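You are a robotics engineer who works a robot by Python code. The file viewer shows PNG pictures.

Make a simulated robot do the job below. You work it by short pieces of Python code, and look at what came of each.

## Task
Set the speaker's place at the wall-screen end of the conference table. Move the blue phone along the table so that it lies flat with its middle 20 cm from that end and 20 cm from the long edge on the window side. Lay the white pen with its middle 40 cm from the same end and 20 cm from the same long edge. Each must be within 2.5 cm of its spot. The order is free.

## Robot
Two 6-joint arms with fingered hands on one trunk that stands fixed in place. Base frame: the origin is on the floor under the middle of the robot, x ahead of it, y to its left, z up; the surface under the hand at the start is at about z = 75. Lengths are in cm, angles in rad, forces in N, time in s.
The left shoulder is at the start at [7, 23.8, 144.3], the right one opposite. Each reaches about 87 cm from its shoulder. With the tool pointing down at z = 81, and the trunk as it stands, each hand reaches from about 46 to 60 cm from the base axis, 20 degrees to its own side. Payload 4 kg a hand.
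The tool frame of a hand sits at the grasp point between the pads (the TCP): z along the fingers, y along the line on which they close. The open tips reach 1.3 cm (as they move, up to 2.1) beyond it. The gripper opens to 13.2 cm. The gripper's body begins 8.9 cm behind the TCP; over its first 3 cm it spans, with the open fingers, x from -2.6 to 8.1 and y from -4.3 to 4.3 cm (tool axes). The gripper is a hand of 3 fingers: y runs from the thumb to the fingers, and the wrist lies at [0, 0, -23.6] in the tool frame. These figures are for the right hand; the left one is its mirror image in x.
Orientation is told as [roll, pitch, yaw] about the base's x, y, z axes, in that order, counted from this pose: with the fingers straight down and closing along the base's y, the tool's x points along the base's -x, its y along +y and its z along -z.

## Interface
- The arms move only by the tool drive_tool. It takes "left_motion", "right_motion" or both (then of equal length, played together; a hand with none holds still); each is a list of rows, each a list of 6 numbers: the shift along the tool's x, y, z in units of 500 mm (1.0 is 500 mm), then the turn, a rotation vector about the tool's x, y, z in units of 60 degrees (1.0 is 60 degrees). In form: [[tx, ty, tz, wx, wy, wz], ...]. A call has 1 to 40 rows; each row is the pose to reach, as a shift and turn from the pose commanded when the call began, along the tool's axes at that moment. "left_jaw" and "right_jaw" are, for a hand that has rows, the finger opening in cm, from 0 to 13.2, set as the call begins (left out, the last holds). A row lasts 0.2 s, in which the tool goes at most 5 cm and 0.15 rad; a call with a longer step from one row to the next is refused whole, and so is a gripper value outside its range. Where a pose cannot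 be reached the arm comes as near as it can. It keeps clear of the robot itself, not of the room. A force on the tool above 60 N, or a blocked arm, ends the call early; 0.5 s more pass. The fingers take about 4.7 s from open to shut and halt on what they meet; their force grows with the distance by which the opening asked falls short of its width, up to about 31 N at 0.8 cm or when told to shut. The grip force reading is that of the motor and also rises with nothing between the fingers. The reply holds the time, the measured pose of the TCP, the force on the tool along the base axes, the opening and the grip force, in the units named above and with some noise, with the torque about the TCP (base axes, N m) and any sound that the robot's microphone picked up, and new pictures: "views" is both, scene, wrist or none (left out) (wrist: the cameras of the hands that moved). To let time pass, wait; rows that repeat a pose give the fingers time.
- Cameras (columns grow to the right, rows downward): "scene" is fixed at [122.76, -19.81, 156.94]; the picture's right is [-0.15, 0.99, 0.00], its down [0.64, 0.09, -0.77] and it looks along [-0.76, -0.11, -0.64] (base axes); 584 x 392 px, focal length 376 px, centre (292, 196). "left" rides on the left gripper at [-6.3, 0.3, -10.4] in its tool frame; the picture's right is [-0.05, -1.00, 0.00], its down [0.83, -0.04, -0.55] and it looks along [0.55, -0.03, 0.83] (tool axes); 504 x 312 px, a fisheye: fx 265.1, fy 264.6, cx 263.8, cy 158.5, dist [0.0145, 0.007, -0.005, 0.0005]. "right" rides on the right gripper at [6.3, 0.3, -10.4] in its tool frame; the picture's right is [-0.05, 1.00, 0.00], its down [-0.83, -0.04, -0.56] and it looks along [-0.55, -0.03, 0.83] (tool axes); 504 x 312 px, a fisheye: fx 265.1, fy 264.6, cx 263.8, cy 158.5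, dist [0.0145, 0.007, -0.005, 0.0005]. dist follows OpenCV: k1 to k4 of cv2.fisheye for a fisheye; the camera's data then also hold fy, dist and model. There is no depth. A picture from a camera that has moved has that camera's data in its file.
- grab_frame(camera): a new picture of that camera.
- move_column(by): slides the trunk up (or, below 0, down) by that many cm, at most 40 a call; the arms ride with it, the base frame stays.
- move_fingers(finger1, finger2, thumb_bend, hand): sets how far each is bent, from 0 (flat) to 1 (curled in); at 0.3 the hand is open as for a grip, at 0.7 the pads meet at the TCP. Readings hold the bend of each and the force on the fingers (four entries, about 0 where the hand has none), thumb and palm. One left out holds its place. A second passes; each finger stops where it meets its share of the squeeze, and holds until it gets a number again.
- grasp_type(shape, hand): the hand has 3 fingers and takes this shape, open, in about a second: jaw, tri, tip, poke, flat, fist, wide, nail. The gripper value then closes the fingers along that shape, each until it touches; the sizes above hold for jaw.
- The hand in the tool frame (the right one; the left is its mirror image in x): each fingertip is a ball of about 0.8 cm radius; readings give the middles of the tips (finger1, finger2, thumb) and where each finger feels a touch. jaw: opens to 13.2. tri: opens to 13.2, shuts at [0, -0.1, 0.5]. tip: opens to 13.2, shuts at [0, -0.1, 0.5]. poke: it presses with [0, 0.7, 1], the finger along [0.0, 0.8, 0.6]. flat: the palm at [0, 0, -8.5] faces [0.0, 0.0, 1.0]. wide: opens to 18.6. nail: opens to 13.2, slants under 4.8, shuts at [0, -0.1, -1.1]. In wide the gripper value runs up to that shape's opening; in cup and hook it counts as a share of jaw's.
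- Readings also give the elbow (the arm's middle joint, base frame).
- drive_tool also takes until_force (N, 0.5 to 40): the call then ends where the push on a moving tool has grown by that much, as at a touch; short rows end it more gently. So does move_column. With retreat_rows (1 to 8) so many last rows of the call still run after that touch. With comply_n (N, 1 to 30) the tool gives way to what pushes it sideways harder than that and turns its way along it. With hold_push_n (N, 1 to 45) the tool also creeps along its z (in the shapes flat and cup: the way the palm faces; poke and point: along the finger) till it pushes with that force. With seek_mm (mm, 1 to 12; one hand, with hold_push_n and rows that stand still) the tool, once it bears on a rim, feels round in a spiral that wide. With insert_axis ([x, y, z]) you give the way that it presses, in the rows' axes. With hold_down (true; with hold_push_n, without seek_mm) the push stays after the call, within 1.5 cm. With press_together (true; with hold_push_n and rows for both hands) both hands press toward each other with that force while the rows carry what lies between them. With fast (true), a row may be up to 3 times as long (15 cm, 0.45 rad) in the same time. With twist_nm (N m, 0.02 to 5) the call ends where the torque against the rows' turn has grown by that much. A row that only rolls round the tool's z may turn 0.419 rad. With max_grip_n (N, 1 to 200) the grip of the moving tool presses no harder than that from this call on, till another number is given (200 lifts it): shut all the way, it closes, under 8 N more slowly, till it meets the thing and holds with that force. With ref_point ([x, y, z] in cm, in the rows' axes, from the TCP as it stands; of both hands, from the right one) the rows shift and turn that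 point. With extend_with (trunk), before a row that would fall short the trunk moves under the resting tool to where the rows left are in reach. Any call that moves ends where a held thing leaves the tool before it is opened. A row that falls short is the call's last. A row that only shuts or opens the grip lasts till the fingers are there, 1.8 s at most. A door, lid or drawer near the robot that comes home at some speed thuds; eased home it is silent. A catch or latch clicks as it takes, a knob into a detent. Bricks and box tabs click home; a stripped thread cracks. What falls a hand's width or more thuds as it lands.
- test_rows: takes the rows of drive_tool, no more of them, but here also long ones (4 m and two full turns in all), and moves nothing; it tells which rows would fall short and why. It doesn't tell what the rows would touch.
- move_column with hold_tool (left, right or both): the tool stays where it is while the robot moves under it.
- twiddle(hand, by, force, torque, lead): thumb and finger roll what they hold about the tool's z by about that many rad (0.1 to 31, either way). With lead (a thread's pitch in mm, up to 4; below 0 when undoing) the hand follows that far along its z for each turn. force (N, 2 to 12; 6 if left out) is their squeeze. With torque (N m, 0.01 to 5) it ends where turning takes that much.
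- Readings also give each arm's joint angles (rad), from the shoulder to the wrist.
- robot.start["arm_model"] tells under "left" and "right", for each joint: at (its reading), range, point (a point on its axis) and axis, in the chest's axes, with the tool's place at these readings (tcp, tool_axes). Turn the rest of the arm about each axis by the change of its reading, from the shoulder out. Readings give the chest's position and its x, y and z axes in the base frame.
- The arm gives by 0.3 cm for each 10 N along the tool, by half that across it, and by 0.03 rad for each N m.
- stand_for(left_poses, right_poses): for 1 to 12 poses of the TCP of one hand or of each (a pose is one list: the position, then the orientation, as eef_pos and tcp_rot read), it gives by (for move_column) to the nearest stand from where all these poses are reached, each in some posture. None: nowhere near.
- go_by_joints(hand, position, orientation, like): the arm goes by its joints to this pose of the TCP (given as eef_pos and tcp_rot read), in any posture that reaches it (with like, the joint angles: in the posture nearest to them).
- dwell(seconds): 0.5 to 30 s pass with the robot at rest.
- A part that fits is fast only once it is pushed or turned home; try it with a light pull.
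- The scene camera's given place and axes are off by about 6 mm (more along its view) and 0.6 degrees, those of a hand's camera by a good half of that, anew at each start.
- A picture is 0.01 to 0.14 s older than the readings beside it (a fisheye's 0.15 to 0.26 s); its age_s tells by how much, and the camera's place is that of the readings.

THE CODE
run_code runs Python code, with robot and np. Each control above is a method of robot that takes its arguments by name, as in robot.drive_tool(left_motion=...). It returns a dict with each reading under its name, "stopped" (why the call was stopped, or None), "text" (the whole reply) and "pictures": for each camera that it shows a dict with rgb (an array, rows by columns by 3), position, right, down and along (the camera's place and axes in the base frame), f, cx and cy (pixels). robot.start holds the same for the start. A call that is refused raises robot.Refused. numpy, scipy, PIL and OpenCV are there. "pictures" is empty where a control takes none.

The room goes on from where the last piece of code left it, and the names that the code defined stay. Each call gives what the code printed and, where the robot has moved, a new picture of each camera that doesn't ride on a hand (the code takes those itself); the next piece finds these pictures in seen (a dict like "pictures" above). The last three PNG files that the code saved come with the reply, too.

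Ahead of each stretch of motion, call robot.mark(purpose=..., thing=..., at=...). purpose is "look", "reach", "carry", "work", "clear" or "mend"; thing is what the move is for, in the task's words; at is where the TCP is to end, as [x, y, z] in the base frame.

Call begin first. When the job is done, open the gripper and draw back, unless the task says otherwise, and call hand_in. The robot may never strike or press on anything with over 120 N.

Request:
begin()

```text
The code runs in /workdir/runs/start0.
t: 0.0
left_eef_pos: [54.43, 23.65, 95.57]
left_tcp_rot: [0.0, 0.001, -0.001]
left_wrist_force: [0.1, 0.3, -0.5]
left_wrist_torque: [0.01, 0.02, -0.02]
left_gripper_width: 13.19
left_gripper_force: 0.1
left_shape: jaw
left_bend: [0.3, 0.3, 0.3]
left_finger forces: [0.0, 0.0, 0.1, 0.0, 0.0, 0.0]
left_fingertips: [[-1.2, 7.42, 0.49], [1.15, 7.38, 0.52], [0.02, -7.48, 0.47]]
left_joint angles: [0.415, 0.0, 0.0, 1.351, 0.0, -1.765, 1.571]
left_elbow: [22.57, 23.71, 116.15]
right_eef_pos: [34.27, -47.35, 100.75]
right_tcp_rot: [0.001, 0.0, -0.001]
right_wrist_force: [-0.6, 1.0, 0.2]
right_wrist_torque: [0.01, 0.01, 0.01]
right_gripper_width: 13.18
right_gripper_force: 0.2
right_shape: jaw
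right_bend: [0.3, 0.3, 0.3]
right_finger forces: [0.0, 0.0, 0.1, 0.0, 0.1, 0.0]
right_fingertips: [[1.26, 7.38, 0.42], [-1.28, 7.38, 0.56], [-0.12, -7.52, 0.43]]
right_joint angles: [-0.607, 1.541, 0.0, 1.939, -1.841, 1.019, 2.005]
right_elbow: [8.6, -55.86, 141.94]
trunk travel left (down, up): [-88.8, 5.2]
chest position: [0.28, -0.14, 144.18]
chest axes: [[1.0, 0.0, -0.0021], [0.0, 1.0, 0.0011], [0.0021, -0.0011, 1.0]]
at 0 s; pictures: scene
```

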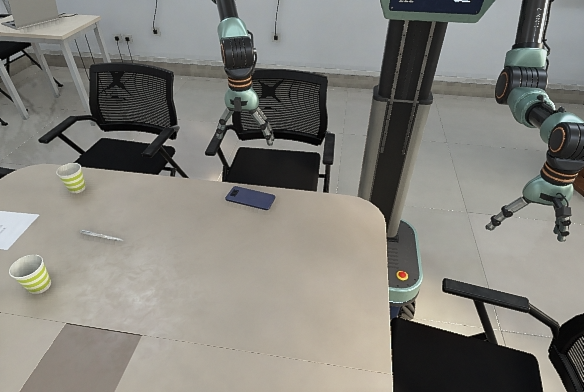

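```python
from PIL import Image
import cv2
print(robot.start.keys())
P={}
for c in ['scene','left','right']:
    r=robot.grab_frame(camera=c)
    p=r['pictures'][c]; P[c]=p
    print(c,{k:v for k,v in p.items() if k!='rgb'})
    im=Image.fromarray(p['rgb']); im=im.resize((im.width*3,im.height*3),Image.LANCZOS); im.save(f'{c}0.png')
print(robot.start['arm_model'])
```

```text
dict_keys(['stopped', 'text', 't', 'left_eef_pos', 'left_tcp_rot', 'left_wrist_force', 'left_wrist_torque', 'left_gripper_width', 'left_gripper_force', 'left_shape', 'left_bend', 'left_finger forces', 'left_fingertips', 'left_joint angles', 'left_elbow', 'right_eef_pos', 'right_tcp_rot', 'right_wrist_force', 'right_wrist_torque', 'right_gripper_width', 'right_gripper_force', 'right_shape', 'right_bend', 'right_finger forces', 'right_fingertips', 'right_joint angles', 'right_elbow', 'trunk travel left (down, up)', 'chest position', 'chest axes', 'pictures', 'arm_model'])
scene {'position': array([122.76, -19.81, 156.94]), 'right': array([-0.1461,  0.9893,  0.    ]), 'down': array([ 0.635 ,  0.0938, -0.7668]), 'along': array([-0.7586, -0.112 , -0.6419]), 'f': 376.1, 'cx': 292.0, 'cy': 196.0, 'age_s': 0.113}
left {'position': array([ 60.89,  23.96, 105.85]), 'right': array([ 5.190e-02, -9.986e-01, -3.000e-04]), 'down': array([-0.8305, -0.0433,  0.5554]), 'along': array([-0.5547, -0.0286, -0.8315]), 'f': 265.1, 'cx': 263.8, 'cy': 158.5, 'fy': 264.6, 'dist': array([ 0.0145,  0.007 , -0.005 ,  0.0005]), 'model': 'fisheye', 'age_s': 0.208}
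right {'position': array([ 28.01, -47.09, 111.05]), 'right': array([0.053 , 0.9986, 0.0019]), 'down': array([ 0.8313, -0.0451,  0.5541]), 'along': array([ 0.5534, -0.0278, -0.8325]), 'f': 265.1, 'cx': 263.8, 'cy': 158.5, 'fy': 264.6, 'dist': array([ 0.0145,  0.007 , -0.005 ,  0.0005]), 'model': 'fisheye', 'age_s': 0.188}
{'left': {'at': [0.41539, 0.00017, 0.0, 1.35054, 0.00017, -1.7647, 1.5708], 'range': [[-1.15192, 2.96706], [-0.40143, 2.56563], [0.0, 0.0], [0.03491, 2.51327], [-2.86234, 2.86234], [-2.00713, 2.00713], [-3.00197, 3.00197]], 'point': [[6.69, 16.95, 0.04], [6.69, 23.93, 0.03], [10.59, 23.92, -8.76], [22.42, 23.9, -28.06], [32.91, 23.9, -29.01], [53.94, 23.91, -24.81], [53.96, 23.9, -30.31]], 'axis': [[0.0, -1.0, 0.0011], [0.9141, 0.0004, 0.4054], [0.0, 0.0, 0.0], [0.0001, -1.0, 0.0009], [-0.9806, -0.0003, -0.196], [0.0, -1.0, 0.0012], [-0.0033, 0.0012, 1.0]], 'slides': [False, False, False, False, False, False, False], 'tcp': [54.02, 23.88, -48.44], 'tool_axes': [[-1.0, -0.0001, -0.0033], [-0.0001, 1.0, -0.0012], [0.0033, -0.0012, -1.0]]}, 'right': {'at': [-0.60685, 1.54095, 0.0, 1.93836, -1.8415, 1.01927, 2.00573], 'range': [[-1.15192, 2.96706], [-0.40143, 2.56563], [0.0, 0.0], [0.03491, 2.51327], [-2.86234, 2.86234], [-2.00713, 2.00713], [-3.00197, 3.00197]], 'point': [[6.69, -16.63, 0.08], [6.69, -23.61, 0.08], [6.53, -33.22, -0.14], [8.61, -55.65, -2.37], [17.26, -54.82, -8.32], [33.86, -47.13, -19.52], [33.87, -47.13, -25.02]], 'axis': [[0.0, -1.0, 0.0011], [-0.8226, 0.0006, 0.5686], [0.0, 0.0, 0.0], [0.5683, -0.029, 0.8223], [0.7738, 0.3586, -0.5222], [-0.4215, 0.9068, -0.0019], [0.0028, -0.0008, -1.0]], 'slides': [False, False, False, False, False, False, False], 'tcp': [33.92, -47.15, -43.15], 'tool_axes': [[-1.0, -0.0003, -0.0028], [-0.0003, 1.0,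 -0.0008], [0.0028, -0.0008, -1.0]]}}
at 0 s; pictures: scene0.png, left0.png, right0.png
```

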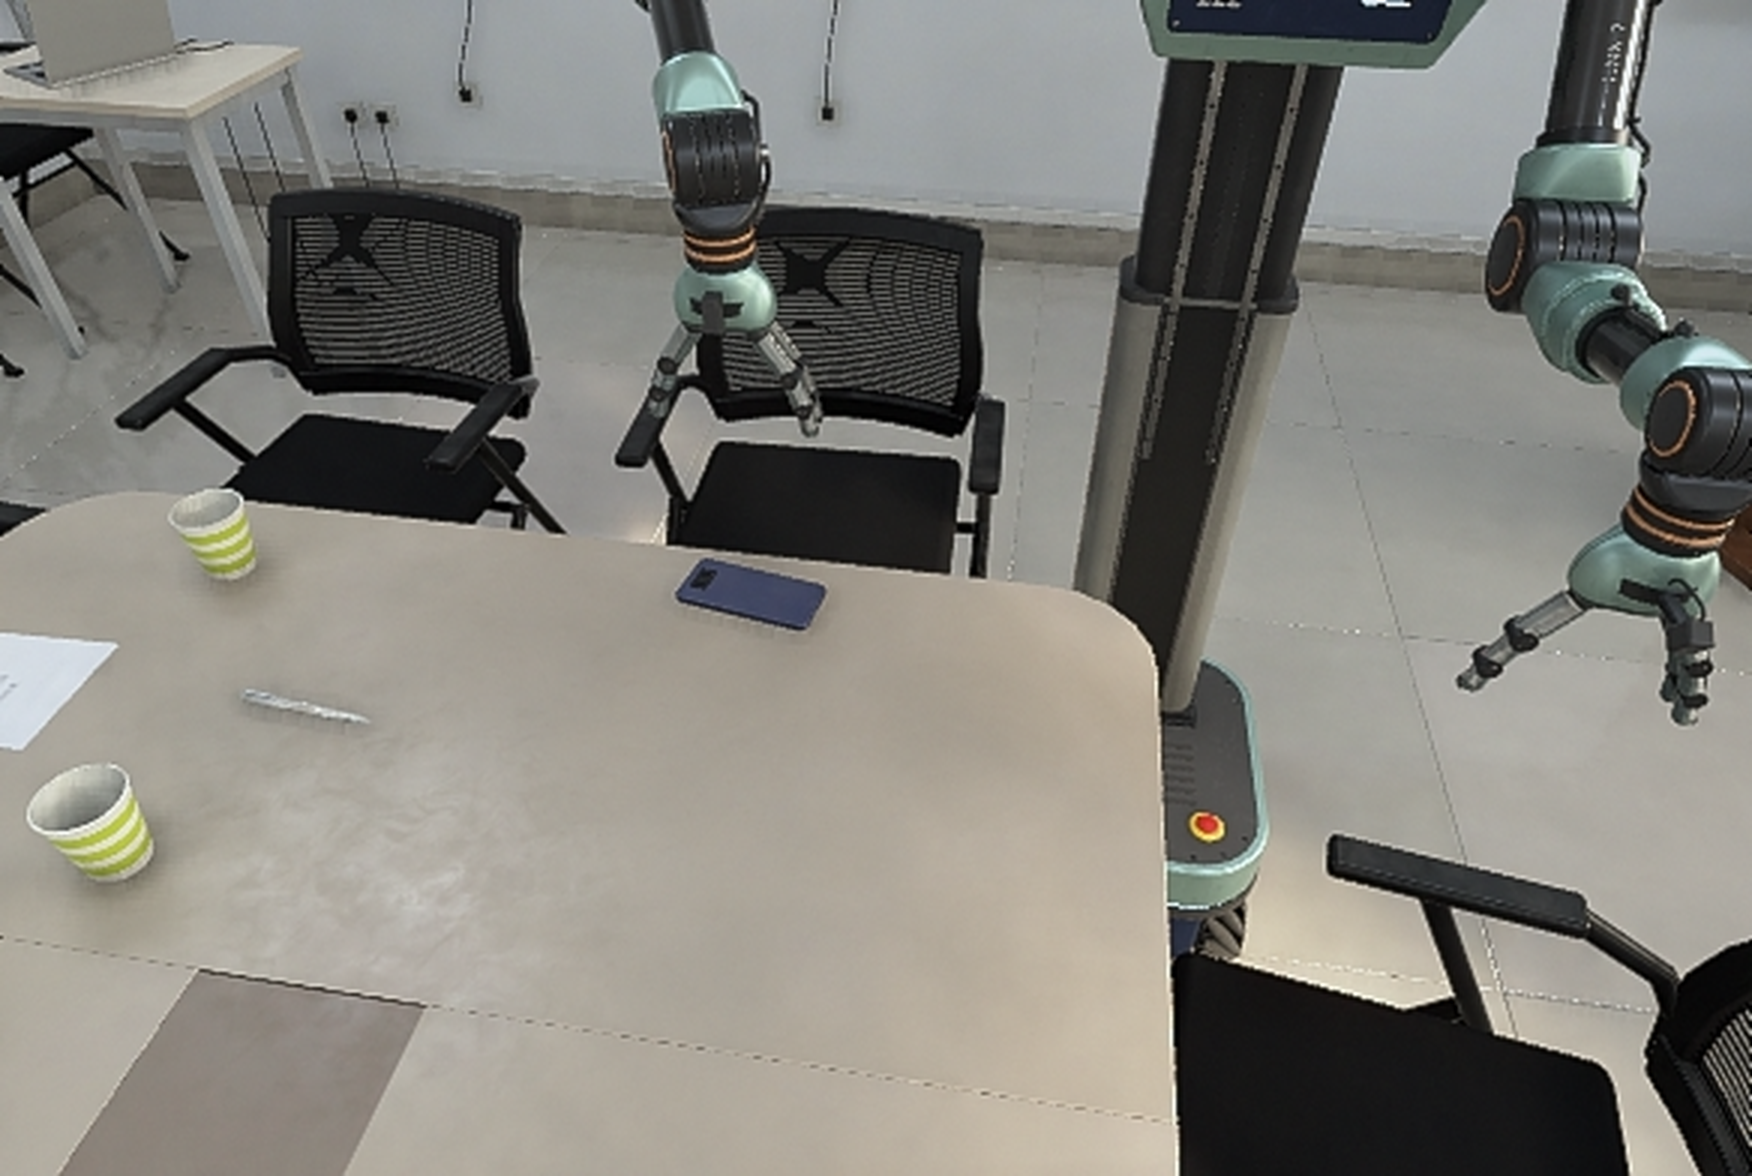

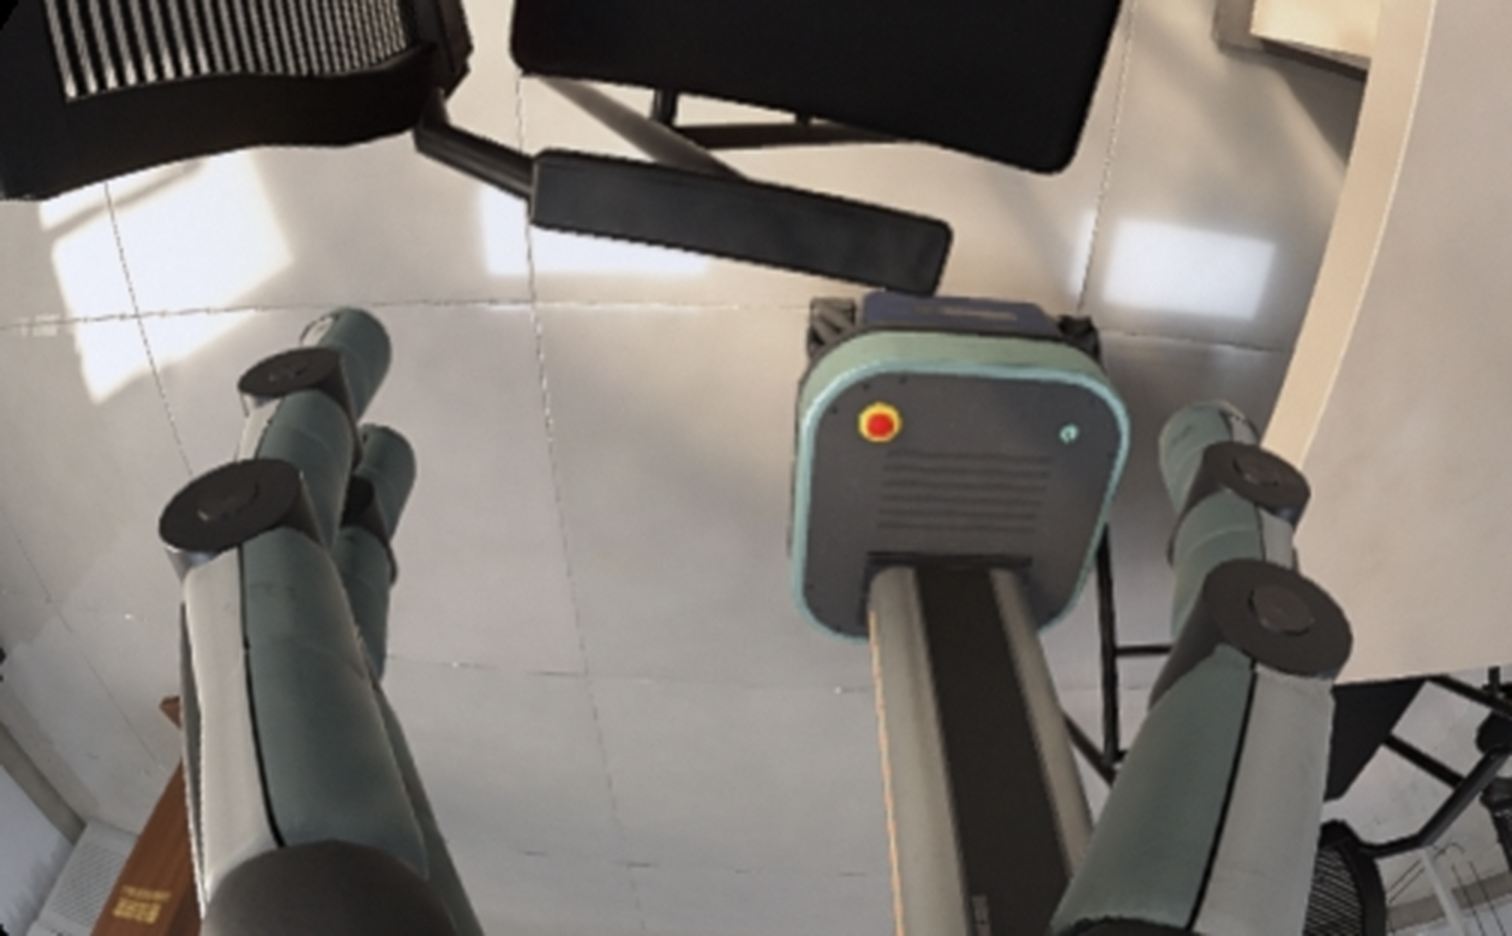

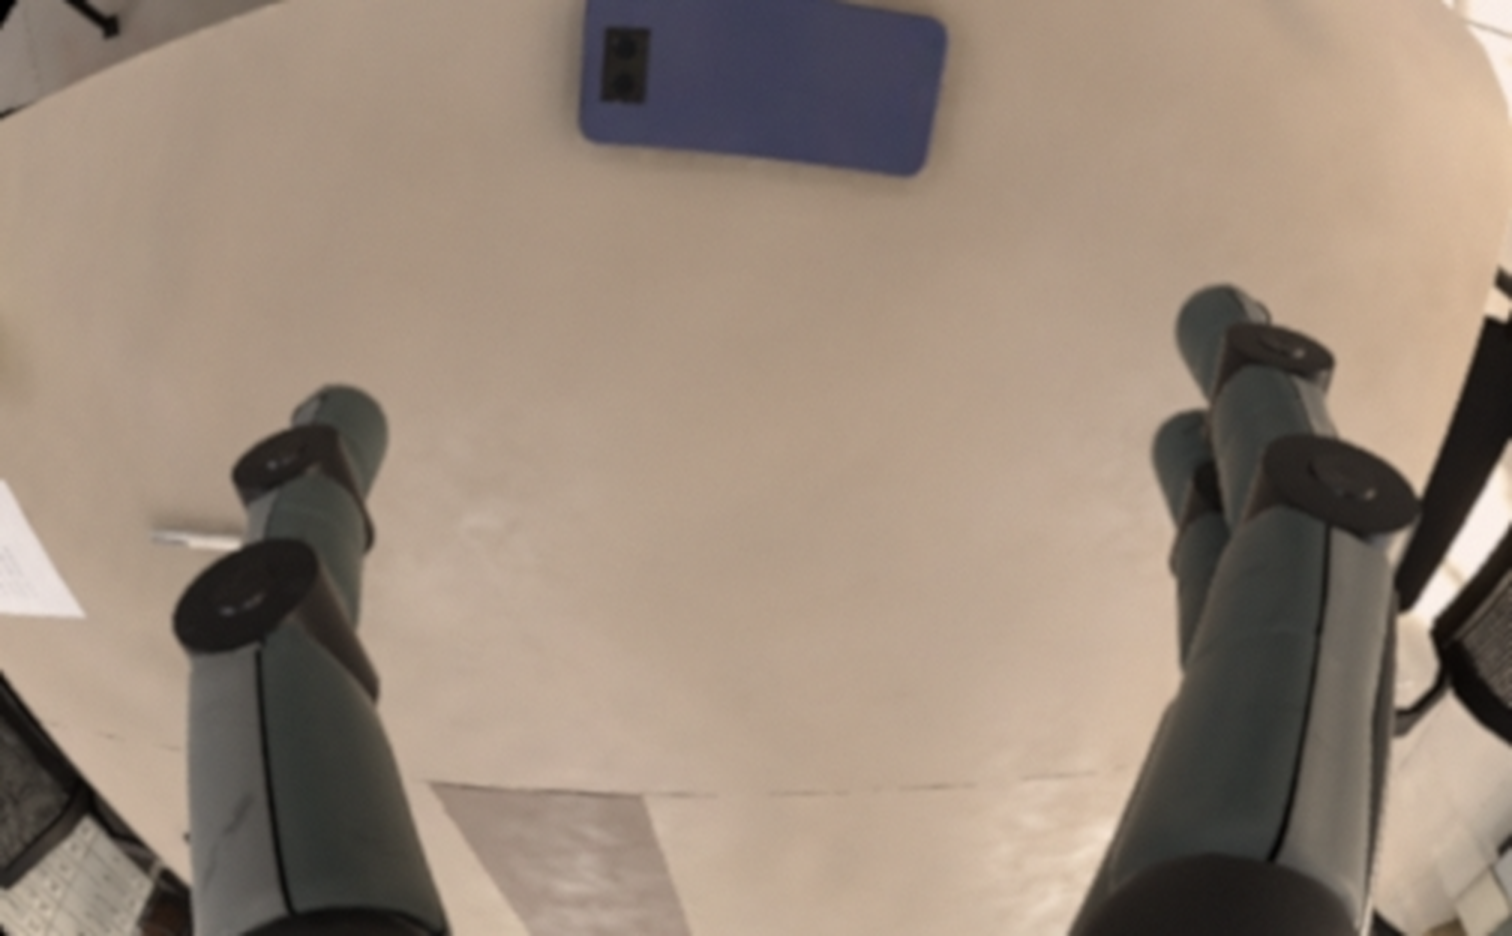

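```python
def proj(p,X):
    X=np.asarray(X,float); d=X-p['position']
    x=d@p['right'];y=d@p['down'];z=d@p['along']
    if p.get('model')=='fisheye':
        r=np.hypot(x,y); th=np.arctan2(r,z); k=p['dist']
        td=th*(1+k[0]*th**2+k[1]*th**4+k[2]*th**6+k[3]*th**8)
        s=td/np.maximum(r,1e-9)
        return np.stack([p['cx']+p['f']*x*s,p['cy']+p['fy']*y*s],-1)
    return np.stack([p['cx']+p['f']*x/z,p['cy']+p['f']*y/z],-1)
def ray(p,u,v):
    if p.get('model')=='fisheye':
        a=(u-p['cx'])/p['f'];b=(v-p['cy'])/p['fy'];td=np.hypot(a,b);th=td;k=p['dist']
        for _ in range(20): th=td/(1+k[0]*th**2+k[1]*th**4+k[2]*th**6+k[3]*th**8)
        s=np.sin(th)/max(td,1e-9); d=a*s*p['right']+b*s*p['down']+np.cos(th)*p['along']
    else:
        d=(u-p['cx'])/p['f']*p['right']+(v-p['cy'])/p['f']*p['down']+p['along']
    return d/np.linalg.norm(d)
def hit(p,u,v,z=75):
    d=ray(p,u,v);return p['position']+d*(z-p['position'][2])/d[2]
def ortho(p,x0,x1,y0,y1,z=75,s=8,grid=10):
    # rows: x increasing downward ; cols: y increasing to the right
    xs=np.arange(x0,x1,1/s);ys=np.arange(y0,y1,1/s)
    X,Y=np.meshgrid(xs,ys,indexing='ij')
    uv=proj(p,np.stack([X,Y,np.full_like(X,z)],-1)).astype(np.float32)
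    im=cv2.remap(p['rgb'],uv[...,0],uv[...,1],cv2.INTER_CUBIC).copy()
    if grid:
        ov=im.copy()
        for x in np.arange(np.ceil(x0/grid)*grid,x1,grid):
            r=int(round((x-x0)*s));cv2.line(ov,(0,r),(im.shape[1],r),(255,0,0),1);cv2.putText(ov,f'{x:g}',(2,r-2),0,0.5,(255,255,0),1)
        for y in np.arange(np.ceil(y0/grid)*grid,y1,grid):
            c=int(round((y-y0)*s));cv2.line(ov,(c,0),(c,im.shape[0]),(255,0,0),1);cv2.putText(ov,f'{y:g}',(c+2,14),0,0.5,(255,255,0),1)
        im=cv2.addWeighted(im,0.5,ov,0.5,0)
    return im
Image.fromarray(ortho(P['scene'],0,110,-140,20)).save('o1.png')
Image.fromarray(ortho(P['right'],0,110,-140,20)).save('o2.png')
Image.fromarray(ortho(P['left'],0,110,-60,40)).save('o3.png')
```

```text
at 0 s; pictures: o1.png, o2.png, o3.png
```

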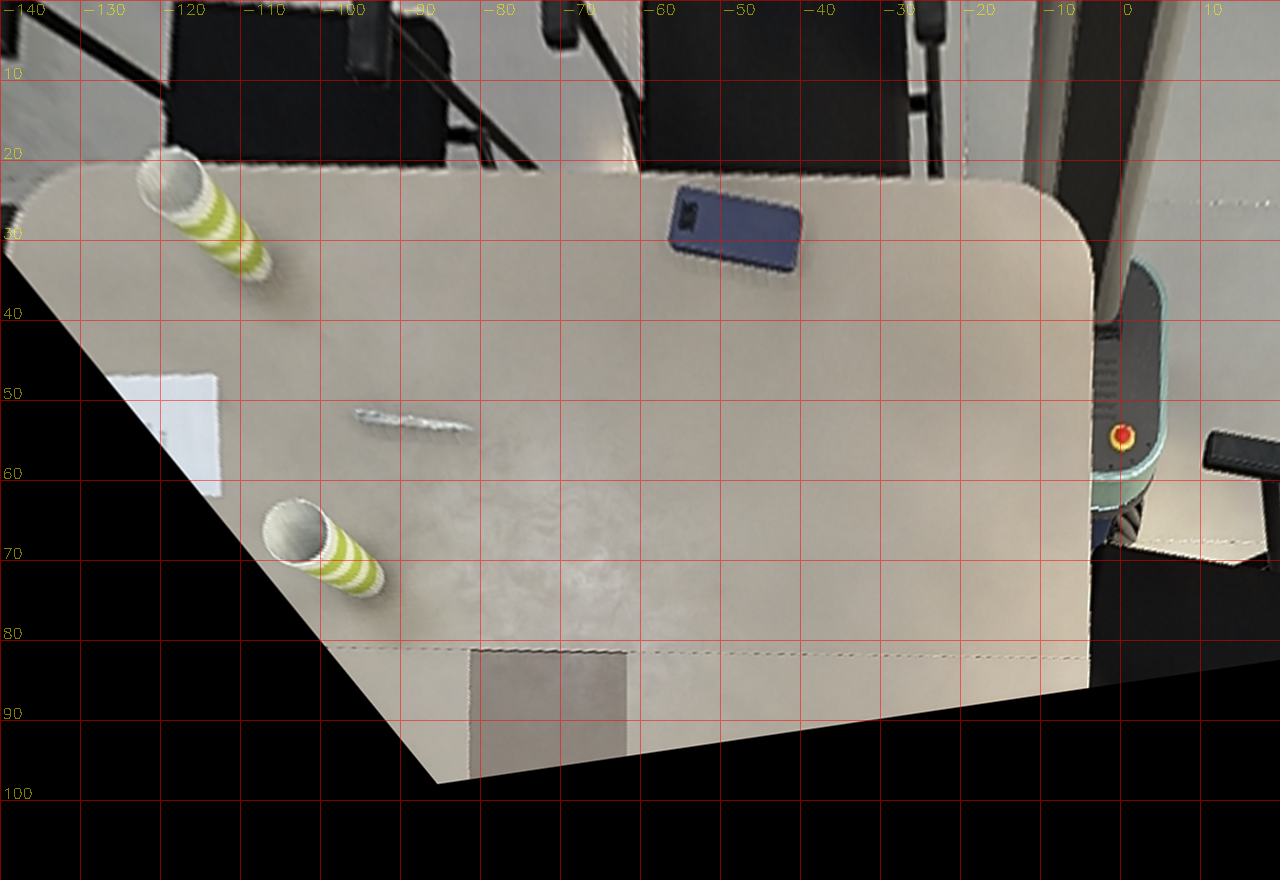

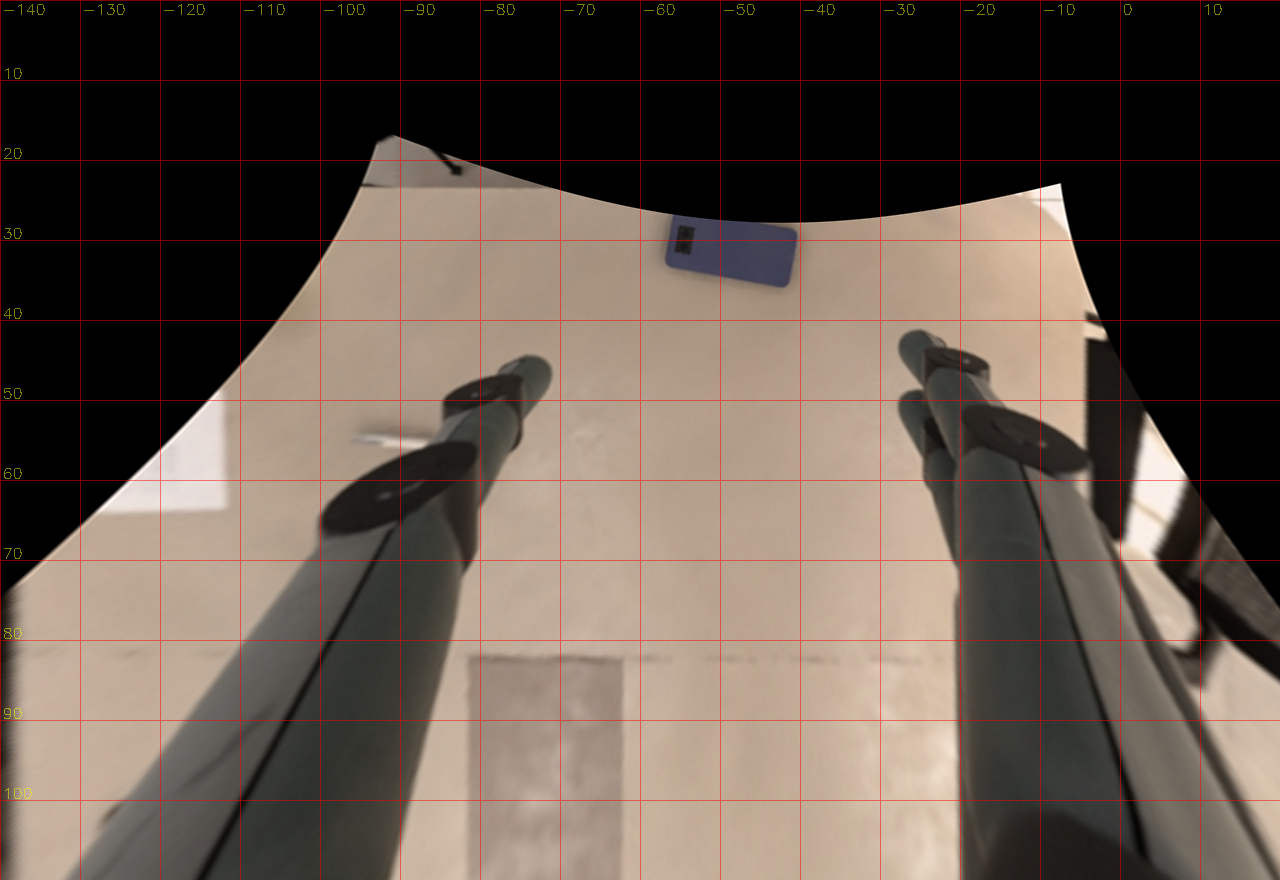

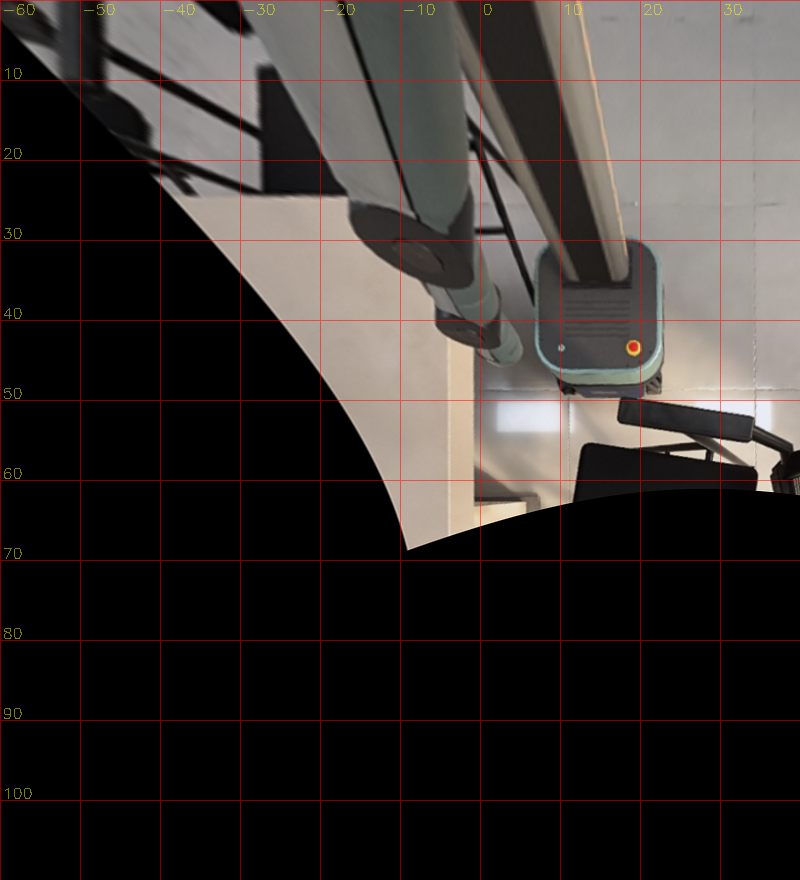

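```python
from scipy.spatial.transform import Rotation as Rot, Slerp
from scipy.optimize import least_squares
def avg(c,n=6):
    ps=[robot.grab_frame(camera=c)['pictures'][c] for _ in range(n)]
    p=dict(ps[-1]); p['rgb']=np.mean([q['rgb'].astype(float) for q in ps],0).round().astype(np.uint8)
    for k in ['position','right','down','along']: p[k]=np.mean([q[k] for q in ps],0)
    return p
S0=avg('scene');R0=avg('right');L0=avg('left')
def crop(p,u0,u1,v0,v1,s=12,step=10):
    im=cv2.resize(p['rgb'][v0:v1,u0:u1],None,fx=s,fy=s,interpolation=cv2.INTER_CUBIC)
    for u in range(-(-u0//step)*step,u1,step):
        c=int((u-u0+.5)*s);cv2.line(im,(c,0),(c,8),(255,0,0),1);cv2.putText(im,str(u),(c+2,20),0,0.45,(255,0,0),1)
    for v in range(-(-v0//step)*step,v1,step):
        r=int((v-v0+.5)*s);cv2.line(im,(0,r),(8,r),(255,0,0),1);cv2.putText(im,str(v),(10,r+4),0,0.45,(255,0,0),1)
    return im
Image.fromarray(np.vstack([crop(S0,65,140,220,252),crop(S0,212,287,175,218)])).save('c1.png')
Image.fromarray(np.hstack([crop(S0,200,290,70,160,8),crop(S0,474,584,160,250,8)])).save('c2.png')
AM=robot.start['arm_model']
RD=np.diag([-1.,1,-1])
def rpy2R(r): return Rot.from_euler('xyz',r).as_matrix()@RD
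def R2rpy(R): return Rot.from_matrix(R@RD).as_euler('xyz')
def fk(h,q,cz=144.18):
    m=AM[h];R=np.eye(3);t=np.zeros(3);pts=[]
    for i in range(7):
        a=np.array(m['axis'][i],float);p=np.array(m['point'][i],float)
        pts.append(R@p+t)
        if np.linalg.norm(a)<.5: continue
        Ri=Rot.from_rotvec(a/np.linalg.norm(a)*(q[i]-m['at'][i])).as_matrix()
        t=t+R@(p-Ri@p);R=R@Ri
    C=np.array(robot.start['chest axes']).T;c=np.array([0.28,-0.14,cz])
    return C@(R@np.array(m['tcp'])+t)+c, C@R@np.array(m['tool_axes']).T, np.array(pts)@C.T+c
def ik(h,pos,R,q0,cz=144.18):
    idx=[0,1,3,4,5,6];rg=np.array(AM[h]['range'])[idx]
    def f(x):
        q=np.zeros(7);q[idx]=x;p,Rr,_=fk(h,q,cz)
        return np.r_[p-pos,30*Rot.from_matrix(Rr@R.T).as_rotvec()]
    s=least_squares(f,np.clip(np.array(q0)[idx],rg[:,0]+1e-3,rg[:,1]-1e-3),bounds=(rg[:,0],rg[:,1]))
    q=np.zeros(7);q[idx]=s.x
    return q,np.linalg.norm(s.fun)
np.set_printoptions(precision=2,suppress=True,linewidth=160)
qs=robot.start['right_joint angles']
print(fk('right',qs)[:2])
for name,pos in [('pre',[30.5,-48.7,86]),('phone',[30.5,-48.7,77]),('tgt',[44,-24,77])]:
    for yaw in [80,-100]:
        for q0 in [[0,.6,0,1.2,-2.5,1,0.3],[0,.6,0,1.2,.5,-1,0.3 if yaw<0 else -2.5]]:
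            q,e=ik('right',np.array(pos),rpy2R([0,0,np.radians(yaw)]),q0);print(name,yaw,q,round(e,2),fk('right',q)[2][3])
print(robot.stand_for(right_poses=[[54.5,-88.5,76,0,0,-1.7]]))
print(robot.stand_for(right_poses=[[55,-83,76,0,0,-1.7]])['text'])
```

```text
(array([ 34.1 , -47.2 , 100.91]), array([[-1., -0.,  0.],
       [-0.,  1.,  0.],
       [-0.,  0., -1.]]))
pre 80 [-0.38  0.82  0.    1.59 -2.33  1.21  0.19] 0.0 [  1.67 -47.08 122.68]
pre 80 [-0.38  0.82  0.    1.6   0.81 -1.21 -2.95] 0.0 [  1.66 -47.08 122.69]
pre -100 [-0.23  0.78  0.    1.33 -2.2   1.21  3.  ] 5.48 [  4.57 -46.26 121.33]
pre -100 [-0.38  0.82  0.    1.6   0.81 -1.21  0.19] 0.0 [  1.67 -47.08 122.68]
phone 80 [-0.2   0.58  0.    1.23 -2.49  1.09 -0.04] 0.0 [  4.61 -41.32 117.35]
phone 80 [-0.28  0.58  0.    1.37  0.57 -1.1  -3.  ] 3.04 [  2.44 -41.37 117.66]
phone -100 [-0.15  0.58  0.    1.14 -2.44  1.07  3.  ] 1.66 [  5.85 -41.36 117.3 ]
phone -100 [-0.2   0.58  0.    1.23  0.65 -1.09 -0.04] 0.0 [  4.61 -41.31 117.35]
tgt 80 [ 0.14  0.12  0.    1.11 -2.86  1.25  0.07] 4.89 [ 14.4  -27.45 113.12]
tgt 80 [ 0.15  0.    0.    1.11  0.01 -1.26 -2.97] 0.0 [ 14.82 -23.91 113.  ]
tgt -100 [ 0.7   0.08  0.    0.03 -2.86  0.82  3.  ] 7.35 [ 29.74 -26.46 121.62]
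tgt -100 [ 0.15  0.01  0.    1.11  0.01 -1.26  0.17] 0.0 [ 14.83 -23.92 113.  ]
{'stopped': None, 'text': 'by: None', 'by': None, 'pictures': {}}
by: None
at 0 s; pictures: scene, c1.png, c2.png
```

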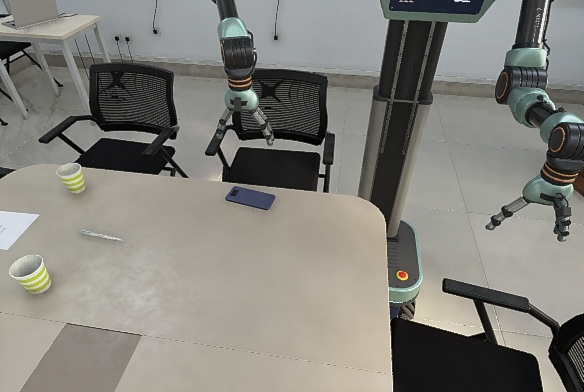

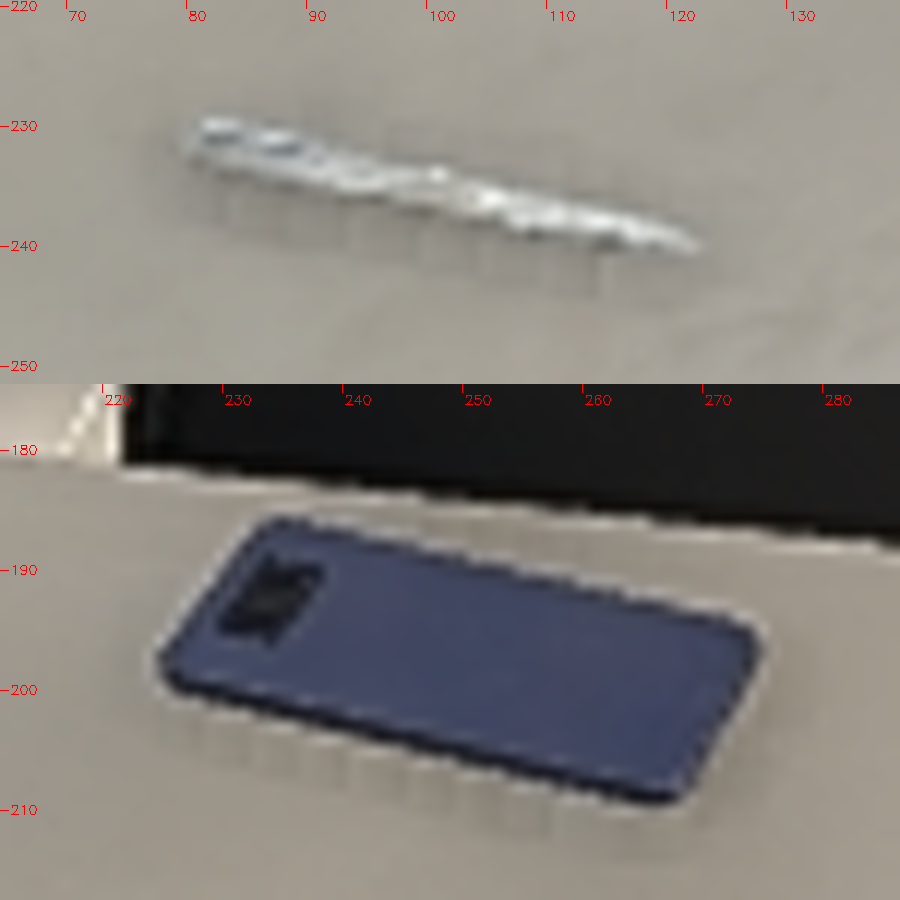

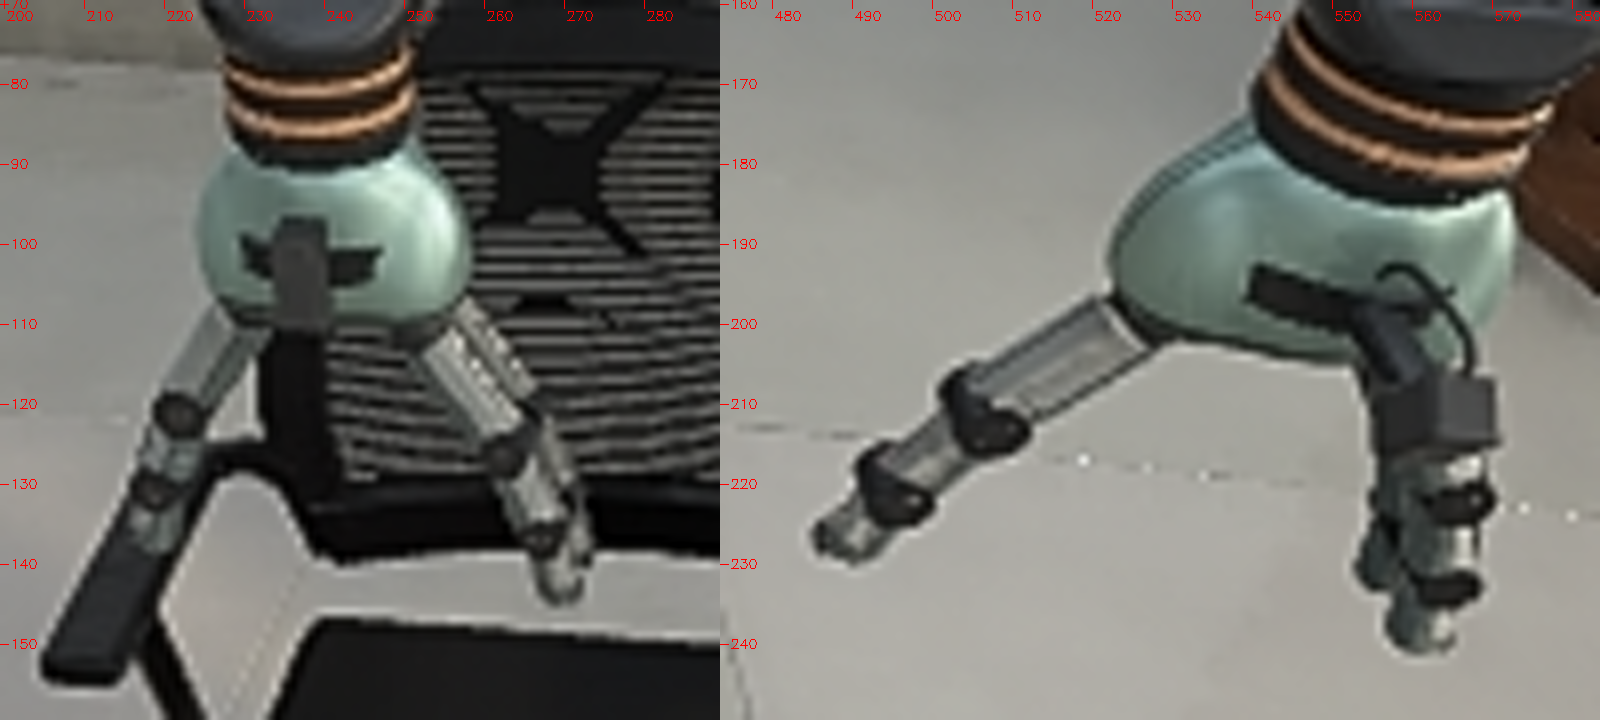

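```python
q1=np.array([-0.38,0.82,0,1.6,0.81,-1.21,0.19])
for s in np.linspace(0,1,11):
    q=np.array(qs)*(1-s)+q1*s;p,R,pts=fk('right',q);print(round(s,1),p,R[:,2],pts[3])
a=ortho(R0,18,42,-62,-36,z=76,s=30,grid=2);b=ortho(S0,18,42,-62,-36,z=76,s=30,grid=2)
Image.fromarray(np.hstack([a,b])).save('c1.png')
st=robot.start
def tips(r,h='right'):
    return np.array(r[h+'_eef_pos'])+np.array(r[h+'_fingertips'])@rpy2R(r[h+'_tcp_rot']).T
print(proj(S0,tips(st)),proj(S0,tips(st,'left')))
print(proj(R0,tips(st))*3+1,proj(L0,tips(st,'left'))*3+1)
```

```text
0.0 [ 34.1  -47.2  100.91] [ 0.  0. -1.] [  8.89 -55.79 141.73]
0.1 [ 37.85 -41.12 101.32] [ 0.17  0.3  -0.94] [  7.67 -55.64 139.85]
0.2 [ 42.96 -37.91 103.78] [ 0.4   0.47 -0.79] [  6.55 -55.32 137.93]
0.3 [ 48.19 -38.4  106.86] [ 0.64  0.47 -0.6 ] [  5.53 -54.84 135.99]
0.4 [ 52.17 -42.29 108.99] [ 0.83  0.33 -0.45] [  4.63 -54.19 134.03]
0.5 [ 53.81 -48.25 108.94] [ 0.92  0.09 -0.39] [  3.83 -53.39 132.07]
0.6 [ 52.61 -54.3  106.2 ] [ 0.88 -0.16 -0.44] [  3.15 -52.44 130.12]
0.7 [ 48.77 -58.37 101.16] [ 0.74 -0.34 -0.59] [  2.6  -51.33 128.21]
0.8 [ 43.07 -58.94  95.02] [ 0.51 -0.38 -0.77] [  2.16 -50.09 126.35]
0.9 [ 36.61 -55.52  89.47] [ 0.25 -0.26 -0.93] [  1.84 -48.7  124.54]
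1.0 [ 30.49 -48.74  86.13] [ 0. -0. -1.] [  1.64 -47.19 122.81]
[[267.91 141.44]
 [266.15 146.65]
 [215.7  139.98]] [[558.33 238.44]
 [554.11 231.17]
 [487.88 227.74]]
[[1244.15  348.13]
 [1209.5   473.14]
 [ 368.05  459.37]] [[ 344.99  359.68]
 [ 376.47  477.09]
 [1214.32  462.64]]
at 0 s; pictures: c1.png
```

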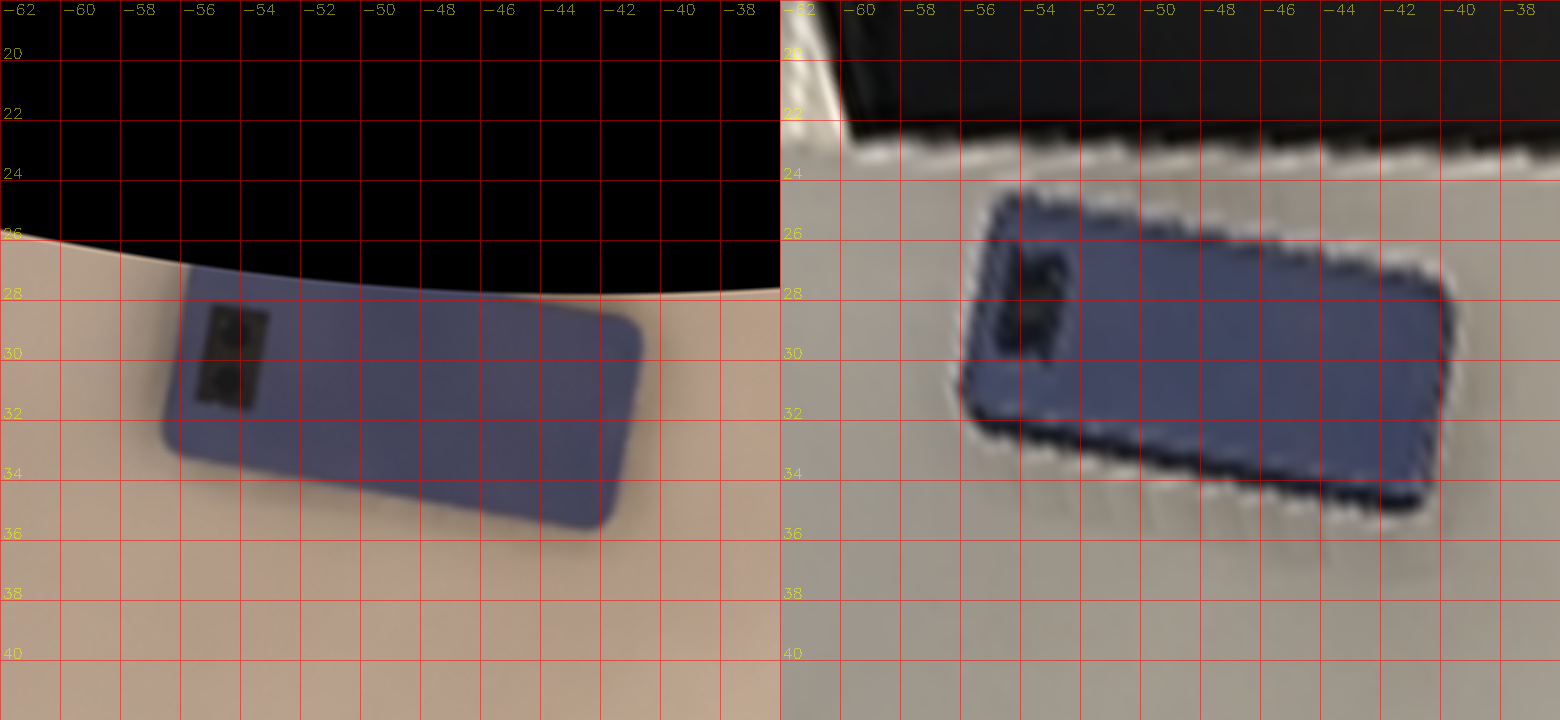

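```python
yaw=np.radians(-100.3)
pre=np.array([30.9,-48.55,85.])
q1,e=ik('right',pre,rpy2R([0,0,yaw]),q1);print(q1,e)
robot.mark(purpose='reach',thing='blue phone',at=[30.9,-48.55,77.1])
try:
    r=robot.go_by_joints(hand='right',position=pre.tolist(),orientation=[0,0,float(yaw)],like=q1.tolist())
    print(r['text'])
    R1=avg('right');S1=avg('scene');r1=r
    Image.fromarray(R1['rgb']).resize((1512,936),Image.LANCZOS).save('c2.png')
    Image.fromarray(ortho(R1,18,42,-62,-36,z=76,s=30,grid=2)).save('c1.png')
except robot.Refused as ex: print('refused',ex)
```

```text
[-0.34  0.77  0.    1.55  0.78 -1.22  0.17] 4.97144811865969e-14
t: 7.2
left_eef_pos: [54.42, 23.65, 95.59]
left_tcp_rot: [0.0, 0.001, -0.001]
left_wrist_force: [0.8, -0.2, 0.9]
left_wrist_torque: [-0.01, -0.02, -0.01]
left_gripper_width: 13.19
left_gripper_force: 0.1
left_shape: jaw
left_bend: [0.3, 0.3, 0.3]
left_finger forces: [0.1, 0.1, 0.1, 0.0, 0.1, 0.0]
left_fingertips: [[-1.2, 7.42, 0.49], [1.15, 7.38, 0.52], [0.02, -7.48, 0.47]]
left_joint angles: [0.417, -0.002, 0.0, 1.349, -0.002, -1.765, 1.571]
left_elbow: [22.84, 23.61, 116.09]
right_eef_pos: [30.93, -48.57, 84.99]
right_tcp_rot: [0.0, 0.002, -1.752]
right_wrist_force: [0.3, 0.4, 0.1]
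right_wrist_torque: [0.02, 0.0, 0.04]
right_gripper_width: 13.18
right_gripper_force: 0.0
right_shape: jaw
right_bend: [0.3, 0.3, 0.3]
right_finger forces: [0.0, 0.0, 0.0, 0.0, 0.0, 0.0]
right_fingertips: [[1.26, 7.38, 0.42], [-1.28, 7.38, 0.56], [-0.12, -7.52, 0.43]]
right_joint angles: [-0.351, 0.775, 0.0, 1.564, 0.778, -1.213, 0.176]
right_elbow: [1.88, -46.37, 122.0]
trunk travel left (down, up): [-88.8, 5.2]
chest position: [0.24, -0.11, 144.19]
chest axes: [[1.0, 0.0, -0.0019], [0.0, 1.0, 0.0009], [0.0019, -0.0009, 1.0]]
at 7 s; pictures: scene, c2.png, c1.png
```

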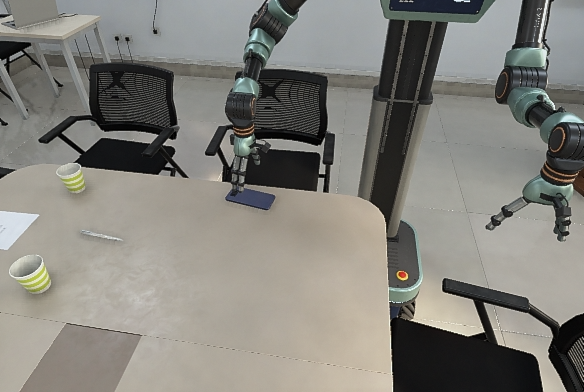

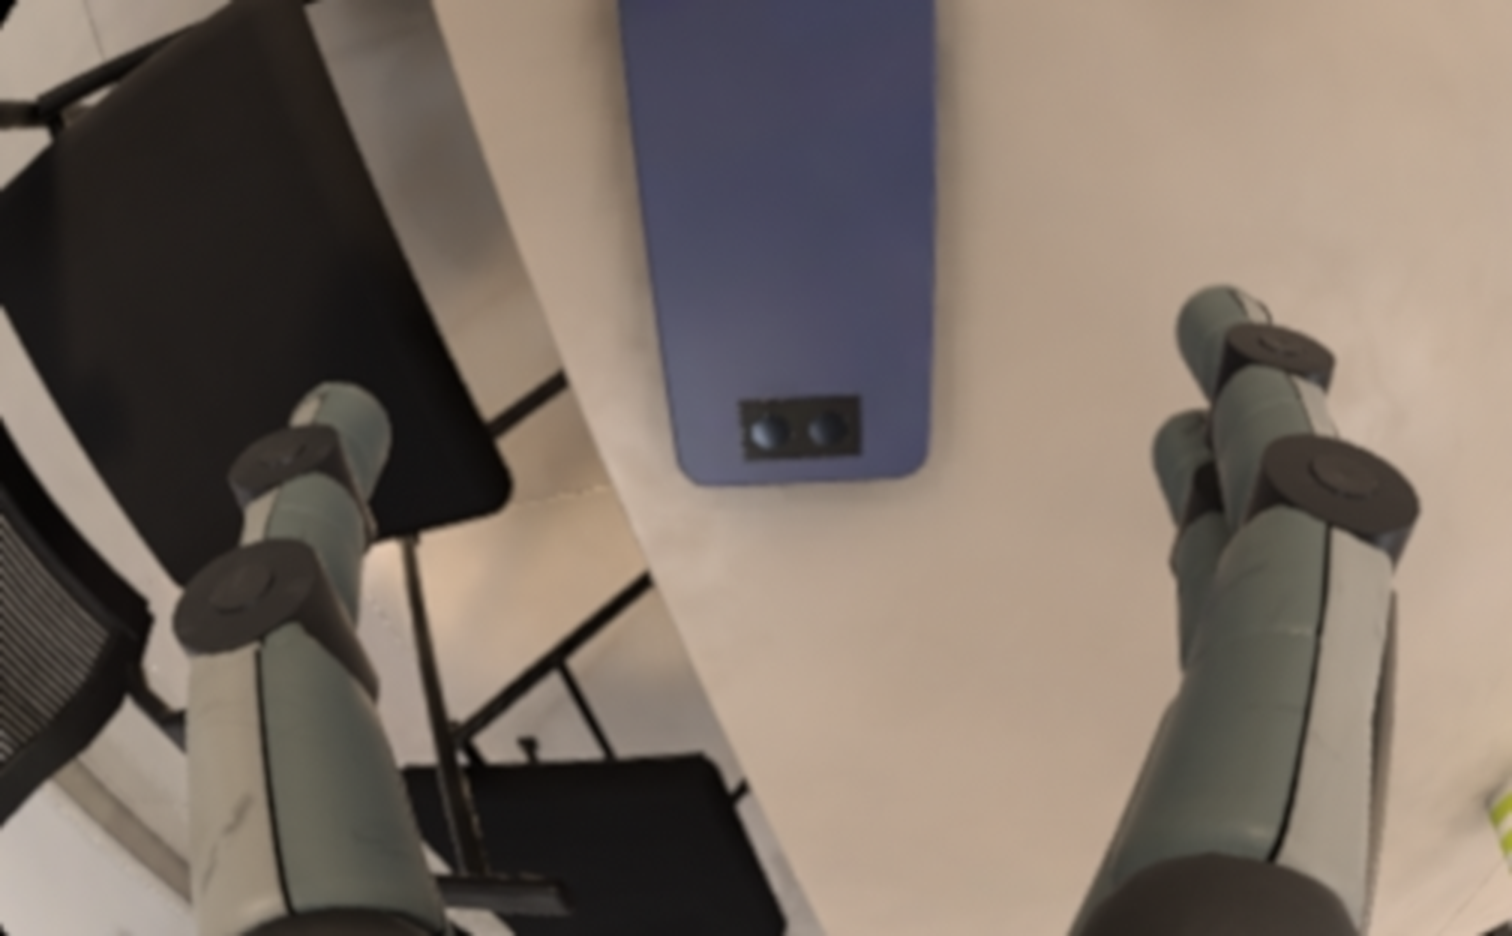

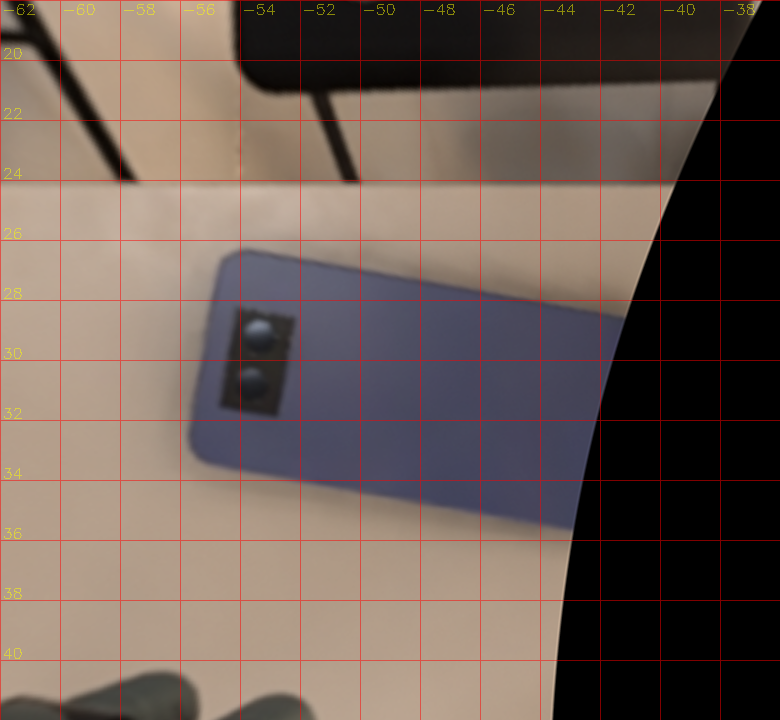

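```python
def pose(r,h='right'): return np.array(r[h+'_eef_pos'],float),rpy2R(r[h+'_tcp_rot'])
def mkrows(cur,poses):
    p0,R0_=cur
    return [np.r_[R0_.T@(p-p0)/50,Rot.from_matrix(R0_.T@R).as_rotvec()/(np.pi/3)].tolist() for p,R in poses]
def show(r,h='right'):
    print('t',r['t'],'stopped',r['stopped'])
    for k in ['eef_pos','tcp_rot','wrist_force','wrist_torque','gripper_width','gripper_force','bend','finger forces','fingertips','joint angles','elbow']: print(' ',k,r[h+'_'+k])
    print('  chest',r['chest position'],{k:v for k,v in r.items() if k not in robot.start})
Rp=rpy2R([0,0,yaw])
cur=(pre.copy(),Rp)
g=np.array([31.0,-48.2])
zs=[84,82.5,81,79.5,78.5,78.0]+list(np.arange(77.8,76.0,-0.12))
ps=[(np.r_[pre[:2]+(g-pre[:2])*min(1,(85-z)/5.5),z],Rp) for z in zs]
robot.mark(purpose='reach',thing='blue phone',at=[31.0,-48.2,77.0])
r=robot.drive_tool(right_motion=mkrows(cur,ps),right_jaw=9.0,until_force=2.5)
show(r);print(tips(r));r2=r
R2=avg('right');Image.fromarray(R2['rgb']).resize((1512,936),Image.LANCZOS).save('c2.png')
```

```text
t 13.5 stopped stopped in row 21 (right hand): the force on the tool changed by as much as was asked; the commanded pose now lies on the row's line, as far along as the tool got
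  eef_pos [31.05, -48.16, 76.45]
  tcp_rot [0.002, 0.002, -1.752]
  wrist_force [-0.4, -0.4, 1.6]
  wrist_torque [-0.04, -0.07, 0.01]
  gripper_width 9.02
  gripper_force 0.0
  bend [0.43, 0.43, 0.44]
  finger forces [0.6, 0.7, 0.0, 0.1, 0.4, 0.0]
  fingertips [[1.21, 5.29, 0.57], [-1.18, 5.39, 0.65], [-0.01, -5.56, 0.46]]
  joint angles [-0.183, 0.559, 0.0, 1.211, 0.63, -1.084, -0.031]
  elbow [5.2, -40.48, 116.82]
  chest [0.24, -0.09, 144.19] {'right_touch': [[1.03, 5.64, 1.39], [-1.18, 5.53, 1.39], [-0.31, -4.66, 0.55]], "right joints allow a turn about the tool's z of": [2.967, -2.967], 'stopped in row 21 (right hand)': "the force on the tool changed by as much as was asked; the commanded pose now lies on the row's line, as far along as the tool got"}
[[ 36.47 -47.92  75.89]
 [ 36.14 -50.29  75.81]
 [ 25.58 -47.17  75.98]]
at 14 s; pictures: scene, c2.png
```

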